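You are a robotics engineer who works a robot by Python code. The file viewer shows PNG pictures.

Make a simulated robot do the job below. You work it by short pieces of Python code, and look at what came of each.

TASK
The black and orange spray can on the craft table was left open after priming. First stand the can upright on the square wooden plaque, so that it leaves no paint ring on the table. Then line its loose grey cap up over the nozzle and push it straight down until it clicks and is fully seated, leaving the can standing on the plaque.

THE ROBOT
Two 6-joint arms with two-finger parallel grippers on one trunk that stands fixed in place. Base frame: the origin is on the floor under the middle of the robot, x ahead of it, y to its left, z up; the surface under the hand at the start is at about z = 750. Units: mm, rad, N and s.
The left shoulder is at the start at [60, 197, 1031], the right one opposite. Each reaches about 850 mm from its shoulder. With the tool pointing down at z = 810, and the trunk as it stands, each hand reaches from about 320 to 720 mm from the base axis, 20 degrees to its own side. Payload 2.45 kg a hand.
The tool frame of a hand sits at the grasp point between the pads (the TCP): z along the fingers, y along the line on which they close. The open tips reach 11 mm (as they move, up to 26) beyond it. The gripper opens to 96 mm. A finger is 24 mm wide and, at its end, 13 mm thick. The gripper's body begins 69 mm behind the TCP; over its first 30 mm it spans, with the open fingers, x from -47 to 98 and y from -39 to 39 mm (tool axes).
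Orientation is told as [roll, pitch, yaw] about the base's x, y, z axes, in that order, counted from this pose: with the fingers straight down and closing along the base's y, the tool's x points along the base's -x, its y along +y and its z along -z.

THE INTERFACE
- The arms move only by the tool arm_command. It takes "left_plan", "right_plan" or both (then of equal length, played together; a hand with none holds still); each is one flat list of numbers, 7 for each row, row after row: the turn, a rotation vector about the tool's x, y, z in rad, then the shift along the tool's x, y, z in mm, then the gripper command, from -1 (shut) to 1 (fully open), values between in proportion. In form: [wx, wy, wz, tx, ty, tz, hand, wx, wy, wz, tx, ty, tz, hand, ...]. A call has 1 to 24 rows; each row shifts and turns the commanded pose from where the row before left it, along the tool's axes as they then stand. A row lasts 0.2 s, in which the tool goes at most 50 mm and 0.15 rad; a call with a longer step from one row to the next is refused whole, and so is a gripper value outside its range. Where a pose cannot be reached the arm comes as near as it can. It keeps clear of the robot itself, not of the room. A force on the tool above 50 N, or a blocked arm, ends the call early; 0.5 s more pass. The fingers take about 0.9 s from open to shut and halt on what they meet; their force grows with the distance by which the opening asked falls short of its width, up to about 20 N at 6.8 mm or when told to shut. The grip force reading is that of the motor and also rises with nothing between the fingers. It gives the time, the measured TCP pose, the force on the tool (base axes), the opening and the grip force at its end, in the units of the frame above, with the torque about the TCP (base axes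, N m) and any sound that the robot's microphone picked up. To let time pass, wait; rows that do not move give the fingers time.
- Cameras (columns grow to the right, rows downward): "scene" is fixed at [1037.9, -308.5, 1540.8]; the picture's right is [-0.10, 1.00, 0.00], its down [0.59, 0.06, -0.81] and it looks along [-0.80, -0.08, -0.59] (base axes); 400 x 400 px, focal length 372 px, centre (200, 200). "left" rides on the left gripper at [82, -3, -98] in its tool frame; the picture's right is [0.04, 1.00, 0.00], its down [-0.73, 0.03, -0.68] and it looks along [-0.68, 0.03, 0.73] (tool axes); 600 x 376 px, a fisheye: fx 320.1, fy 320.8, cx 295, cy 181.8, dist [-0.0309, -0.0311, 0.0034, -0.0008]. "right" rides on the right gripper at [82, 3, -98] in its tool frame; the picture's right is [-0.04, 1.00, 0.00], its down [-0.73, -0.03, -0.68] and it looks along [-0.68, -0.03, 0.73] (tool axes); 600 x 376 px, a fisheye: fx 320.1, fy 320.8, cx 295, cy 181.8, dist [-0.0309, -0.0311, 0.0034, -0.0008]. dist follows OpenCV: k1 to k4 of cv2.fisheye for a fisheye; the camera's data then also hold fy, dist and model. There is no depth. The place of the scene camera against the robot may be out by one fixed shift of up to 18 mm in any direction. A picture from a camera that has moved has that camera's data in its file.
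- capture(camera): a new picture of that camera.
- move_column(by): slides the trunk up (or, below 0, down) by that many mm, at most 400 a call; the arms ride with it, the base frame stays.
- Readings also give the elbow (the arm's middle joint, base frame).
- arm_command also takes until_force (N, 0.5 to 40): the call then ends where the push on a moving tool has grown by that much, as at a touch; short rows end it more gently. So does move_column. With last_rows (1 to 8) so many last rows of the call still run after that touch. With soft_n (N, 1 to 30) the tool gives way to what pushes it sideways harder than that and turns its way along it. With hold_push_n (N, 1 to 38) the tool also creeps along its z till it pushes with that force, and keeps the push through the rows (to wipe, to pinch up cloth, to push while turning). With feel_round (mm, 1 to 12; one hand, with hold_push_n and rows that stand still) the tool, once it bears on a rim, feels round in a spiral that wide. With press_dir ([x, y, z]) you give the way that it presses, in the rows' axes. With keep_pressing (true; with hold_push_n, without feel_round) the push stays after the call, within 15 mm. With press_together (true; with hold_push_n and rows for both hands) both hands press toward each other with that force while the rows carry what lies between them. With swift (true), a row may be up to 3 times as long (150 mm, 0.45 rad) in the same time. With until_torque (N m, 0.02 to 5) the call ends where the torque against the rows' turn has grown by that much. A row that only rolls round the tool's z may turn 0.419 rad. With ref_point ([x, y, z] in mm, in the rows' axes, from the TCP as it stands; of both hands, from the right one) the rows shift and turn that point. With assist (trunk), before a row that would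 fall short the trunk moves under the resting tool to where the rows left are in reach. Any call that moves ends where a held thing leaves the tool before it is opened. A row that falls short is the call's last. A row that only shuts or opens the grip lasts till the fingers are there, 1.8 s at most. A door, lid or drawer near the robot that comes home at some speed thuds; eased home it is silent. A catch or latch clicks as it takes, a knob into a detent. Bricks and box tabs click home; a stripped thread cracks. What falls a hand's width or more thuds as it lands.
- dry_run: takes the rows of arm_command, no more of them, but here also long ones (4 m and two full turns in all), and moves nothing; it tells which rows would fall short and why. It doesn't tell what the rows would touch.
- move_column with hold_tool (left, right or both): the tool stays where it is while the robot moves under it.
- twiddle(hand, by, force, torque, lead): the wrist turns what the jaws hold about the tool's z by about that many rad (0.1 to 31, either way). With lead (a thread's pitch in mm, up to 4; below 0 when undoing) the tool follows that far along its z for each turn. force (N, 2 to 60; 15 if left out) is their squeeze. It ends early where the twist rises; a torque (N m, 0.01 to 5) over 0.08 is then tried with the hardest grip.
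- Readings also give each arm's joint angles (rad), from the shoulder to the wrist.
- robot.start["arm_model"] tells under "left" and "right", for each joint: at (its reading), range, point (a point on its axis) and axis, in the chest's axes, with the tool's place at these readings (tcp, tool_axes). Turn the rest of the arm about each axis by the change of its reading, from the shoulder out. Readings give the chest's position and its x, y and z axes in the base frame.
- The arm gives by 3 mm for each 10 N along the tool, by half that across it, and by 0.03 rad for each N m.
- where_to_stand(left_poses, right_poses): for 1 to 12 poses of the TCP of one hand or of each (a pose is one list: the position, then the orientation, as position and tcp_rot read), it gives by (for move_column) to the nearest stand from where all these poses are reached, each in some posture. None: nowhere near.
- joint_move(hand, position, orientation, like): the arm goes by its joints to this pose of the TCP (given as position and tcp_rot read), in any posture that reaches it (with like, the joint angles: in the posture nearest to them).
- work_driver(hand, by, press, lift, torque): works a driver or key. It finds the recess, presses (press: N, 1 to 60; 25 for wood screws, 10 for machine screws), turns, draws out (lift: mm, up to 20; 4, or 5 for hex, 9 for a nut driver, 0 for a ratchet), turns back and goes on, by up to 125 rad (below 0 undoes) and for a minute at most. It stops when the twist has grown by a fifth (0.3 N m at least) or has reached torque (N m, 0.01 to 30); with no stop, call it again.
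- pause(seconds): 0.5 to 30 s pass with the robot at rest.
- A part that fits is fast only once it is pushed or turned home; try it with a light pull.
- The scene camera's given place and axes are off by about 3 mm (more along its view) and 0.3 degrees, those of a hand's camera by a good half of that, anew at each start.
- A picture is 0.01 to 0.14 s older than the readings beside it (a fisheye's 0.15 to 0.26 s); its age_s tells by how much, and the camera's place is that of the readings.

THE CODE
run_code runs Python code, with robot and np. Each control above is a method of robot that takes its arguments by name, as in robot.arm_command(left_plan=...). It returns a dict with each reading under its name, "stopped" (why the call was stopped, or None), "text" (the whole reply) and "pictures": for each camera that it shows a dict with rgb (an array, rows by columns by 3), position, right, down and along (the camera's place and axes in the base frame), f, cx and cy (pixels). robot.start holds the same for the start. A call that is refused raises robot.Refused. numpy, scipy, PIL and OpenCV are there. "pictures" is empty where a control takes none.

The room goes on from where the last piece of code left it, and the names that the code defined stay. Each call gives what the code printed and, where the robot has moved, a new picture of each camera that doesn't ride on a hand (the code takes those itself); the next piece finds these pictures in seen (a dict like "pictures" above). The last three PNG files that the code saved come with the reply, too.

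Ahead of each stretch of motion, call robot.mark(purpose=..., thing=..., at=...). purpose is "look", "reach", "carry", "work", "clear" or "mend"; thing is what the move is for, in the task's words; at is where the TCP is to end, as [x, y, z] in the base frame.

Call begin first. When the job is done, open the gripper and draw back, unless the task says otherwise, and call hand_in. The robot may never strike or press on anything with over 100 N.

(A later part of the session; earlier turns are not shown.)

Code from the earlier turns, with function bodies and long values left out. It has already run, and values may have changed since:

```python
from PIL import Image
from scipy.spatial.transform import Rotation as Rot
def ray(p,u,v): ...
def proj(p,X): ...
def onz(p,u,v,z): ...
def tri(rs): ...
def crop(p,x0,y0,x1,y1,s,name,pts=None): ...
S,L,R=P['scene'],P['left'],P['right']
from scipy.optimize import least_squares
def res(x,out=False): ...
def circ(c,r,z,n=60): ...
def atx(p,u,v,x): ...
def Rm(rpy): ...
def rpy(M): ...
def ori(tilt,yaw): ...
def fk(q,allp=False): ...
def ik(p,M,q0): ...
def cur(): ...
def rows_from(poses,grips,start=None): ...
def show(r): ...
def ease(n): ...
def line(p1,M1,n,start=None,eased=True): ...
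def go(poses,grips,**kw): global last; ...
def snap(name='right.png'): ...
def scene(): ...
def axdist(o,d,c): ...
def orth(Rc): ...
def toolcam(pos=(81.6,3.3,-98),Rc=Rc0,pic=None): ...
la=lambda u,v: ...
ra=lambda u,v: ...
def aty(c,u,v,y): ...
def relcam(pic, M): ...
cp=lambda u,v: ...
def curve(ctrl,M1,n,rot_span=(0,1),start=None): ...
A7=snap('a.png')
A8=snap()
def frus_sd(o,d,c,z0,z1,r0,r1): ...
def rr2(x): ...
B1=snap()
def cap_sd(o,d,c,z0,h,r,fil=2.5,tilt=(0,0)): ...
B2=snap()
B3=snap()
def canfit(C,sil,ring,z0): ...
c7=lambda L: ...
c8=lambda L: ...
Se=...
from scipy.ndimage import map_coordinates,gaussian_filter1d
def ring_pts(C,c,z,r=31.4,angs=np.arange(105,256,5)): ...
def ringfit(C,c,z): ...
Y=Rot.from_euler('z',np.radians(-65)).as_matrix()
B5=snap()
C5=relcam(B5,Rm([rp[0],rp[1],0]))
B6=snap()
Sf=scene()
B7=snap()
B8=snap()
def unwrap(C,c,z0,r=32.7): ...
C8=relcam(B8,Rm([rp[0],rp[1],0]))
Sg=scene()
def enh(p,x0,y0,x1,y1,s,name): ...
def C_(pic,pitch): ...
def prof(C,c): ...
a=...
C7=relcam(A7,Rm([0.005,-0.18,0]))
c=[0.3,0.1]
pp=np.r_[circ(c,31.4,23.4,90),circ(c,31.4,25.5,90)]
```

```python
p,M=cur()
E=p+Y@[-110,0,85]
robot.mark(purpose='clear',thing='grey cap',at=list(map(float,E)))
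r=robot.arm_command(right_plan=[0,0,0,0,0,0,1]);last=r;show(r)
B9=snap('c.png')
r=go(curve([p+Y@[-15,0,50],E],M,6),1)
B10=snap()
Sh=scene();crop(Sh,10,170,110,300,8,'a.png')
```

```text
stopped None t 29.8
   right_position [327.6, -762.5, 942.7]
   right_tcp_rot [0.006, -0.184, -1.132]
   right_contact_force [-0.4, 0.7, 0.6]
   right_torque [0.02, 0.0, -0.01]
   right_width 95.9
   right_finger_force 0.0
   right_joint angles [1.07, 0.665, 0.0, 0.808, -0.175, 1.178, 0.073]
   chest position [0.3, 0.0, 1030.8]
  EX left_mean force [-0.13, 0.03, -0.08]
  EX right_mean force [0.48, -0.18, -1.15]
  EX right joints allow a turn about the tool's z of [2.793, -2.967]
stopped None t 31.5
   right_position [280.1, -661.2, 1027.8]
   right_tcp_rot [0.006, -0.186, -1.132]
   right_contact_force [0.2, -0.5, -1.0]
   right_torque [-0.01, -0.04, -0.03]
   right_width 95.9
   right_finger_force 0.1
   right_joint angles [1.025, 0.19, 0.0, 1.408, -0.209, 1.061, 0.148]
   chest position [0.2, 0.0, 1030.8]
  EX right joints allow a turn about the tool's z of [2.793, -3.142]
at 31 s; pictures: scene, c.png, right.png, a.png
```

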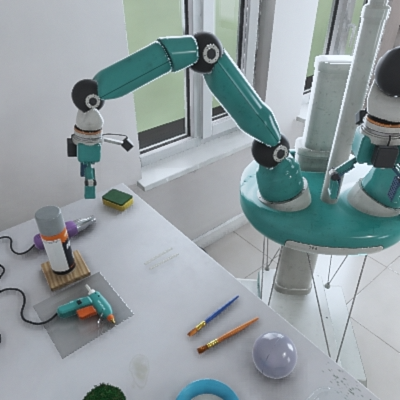

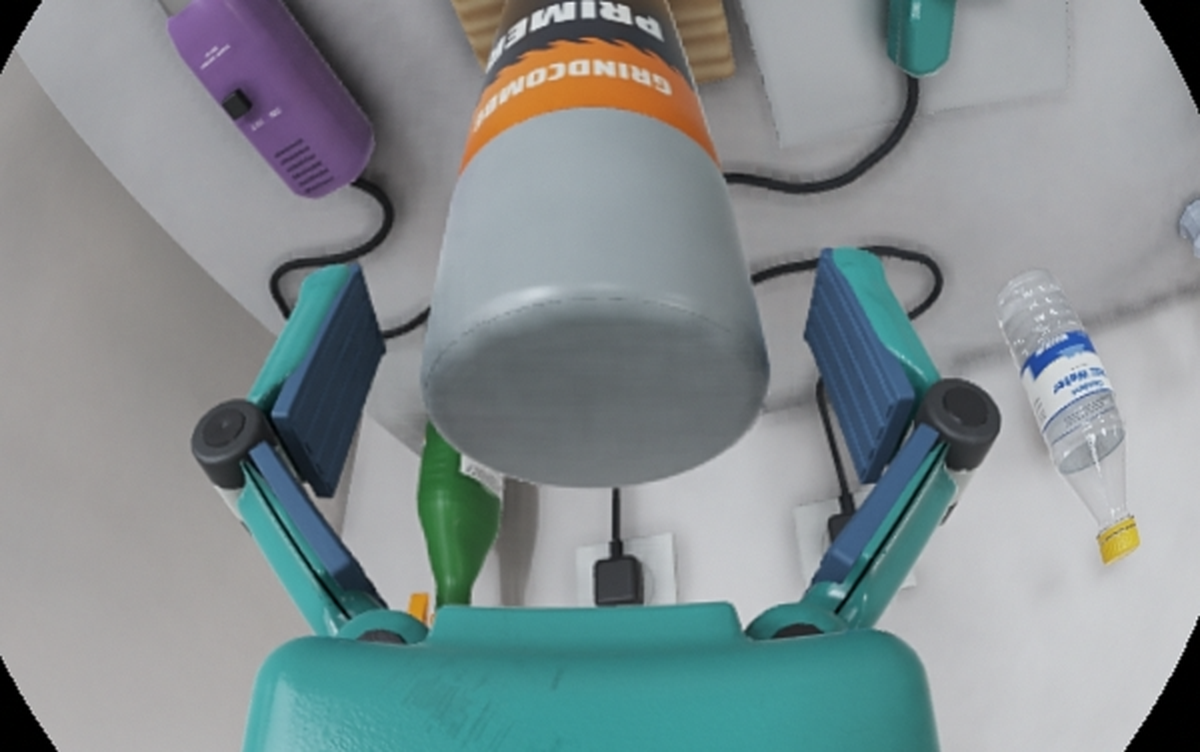

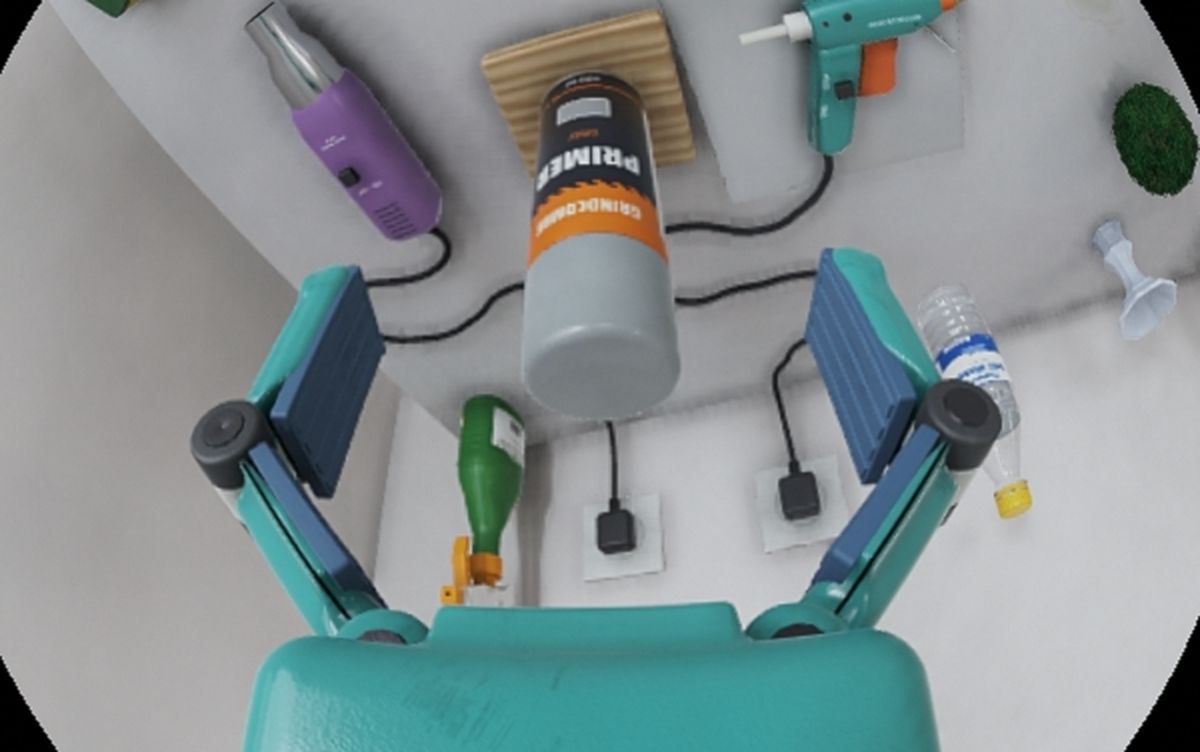

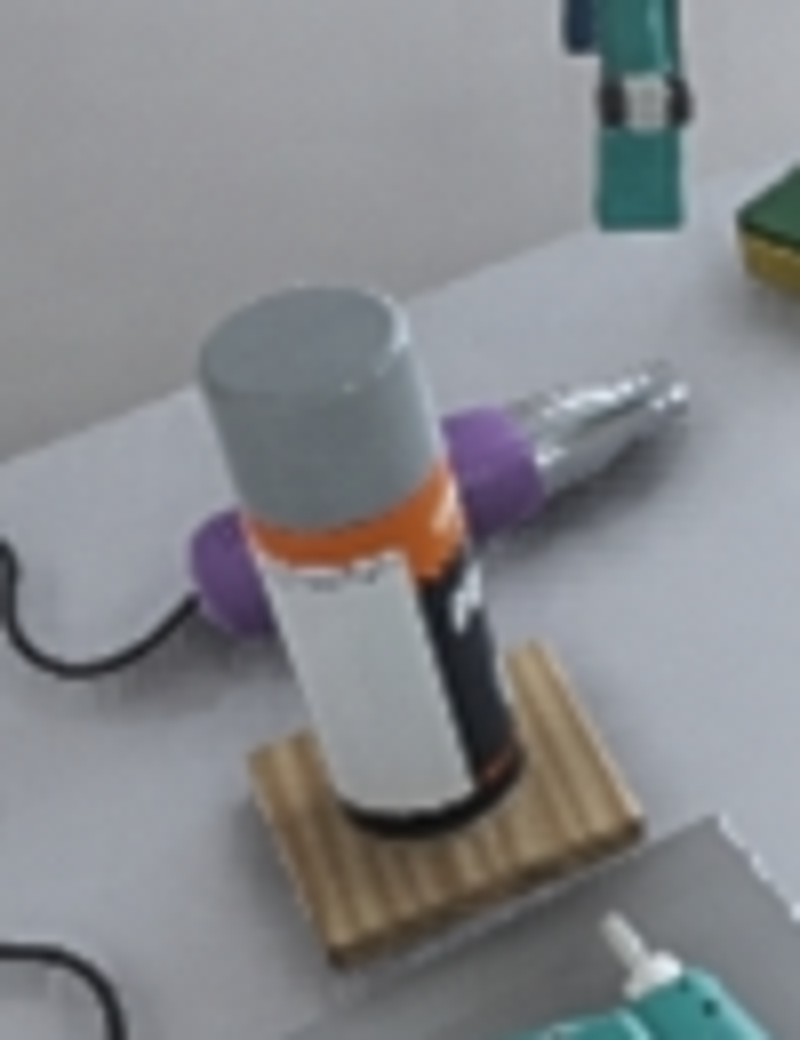

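```python
crop(B10,250,80,350,215,8,'a.png')
d=np.abs(Sh['rgb'].astype(int)-S['rgb'].astype(int)).max(2)
Image.fromarray(np.clip(d*4,0,255).astype(np.uint8)).resize((800,800)).save('d.png')
```

```text
at 31 s; pictures: a.png, d.png
```

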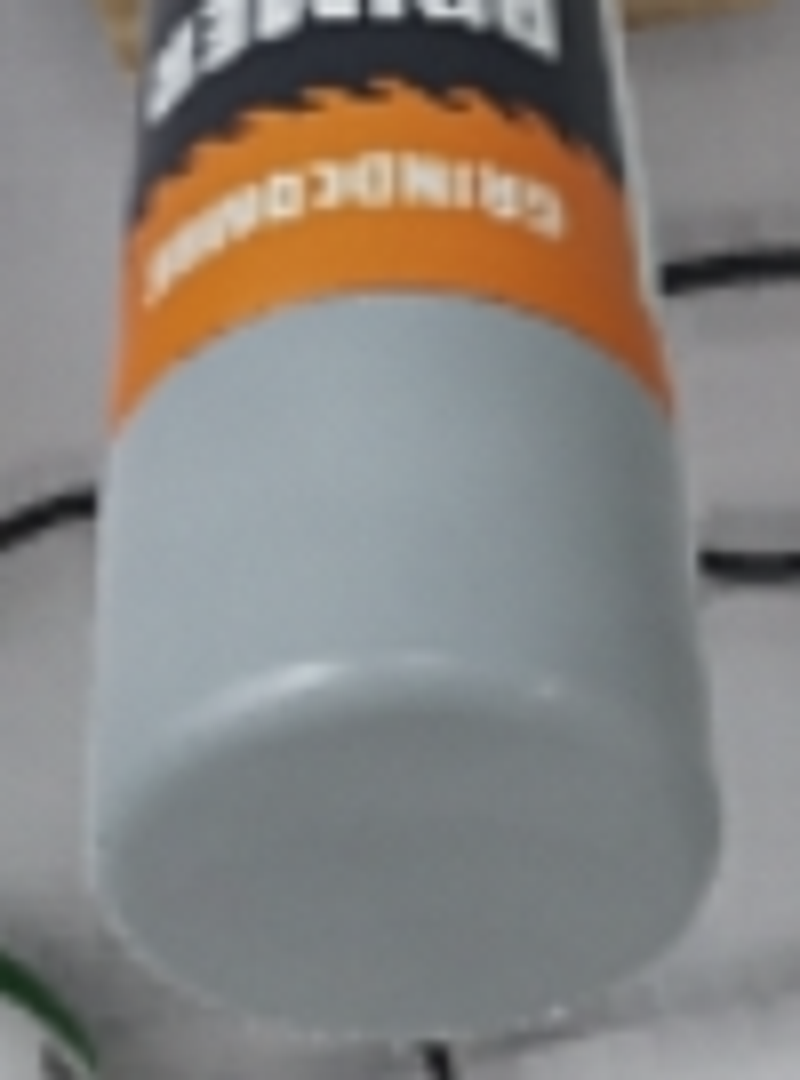

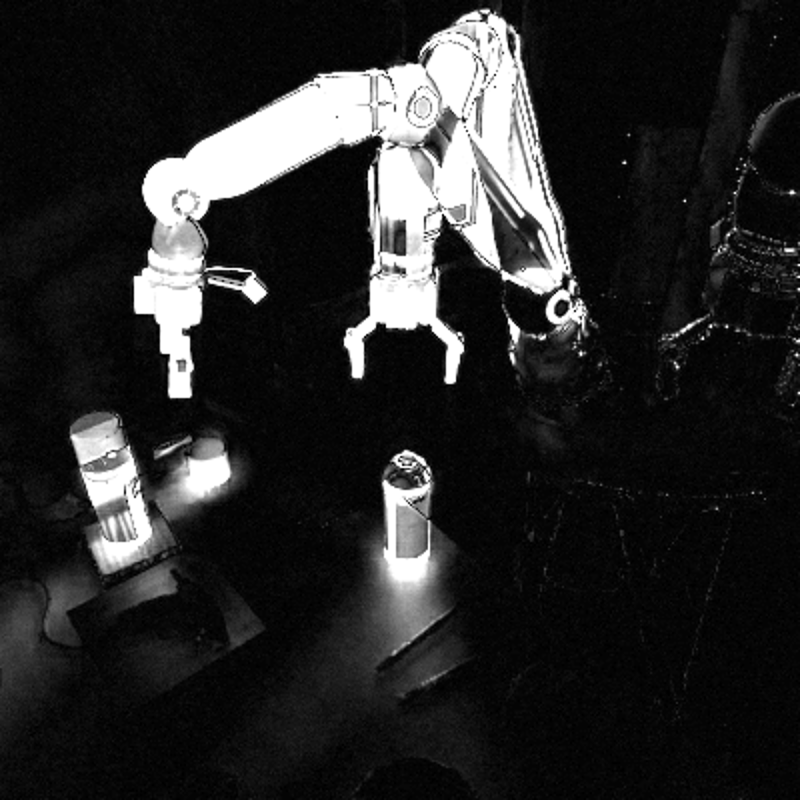

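Request:
hand_in()

```text
Handed in.
```

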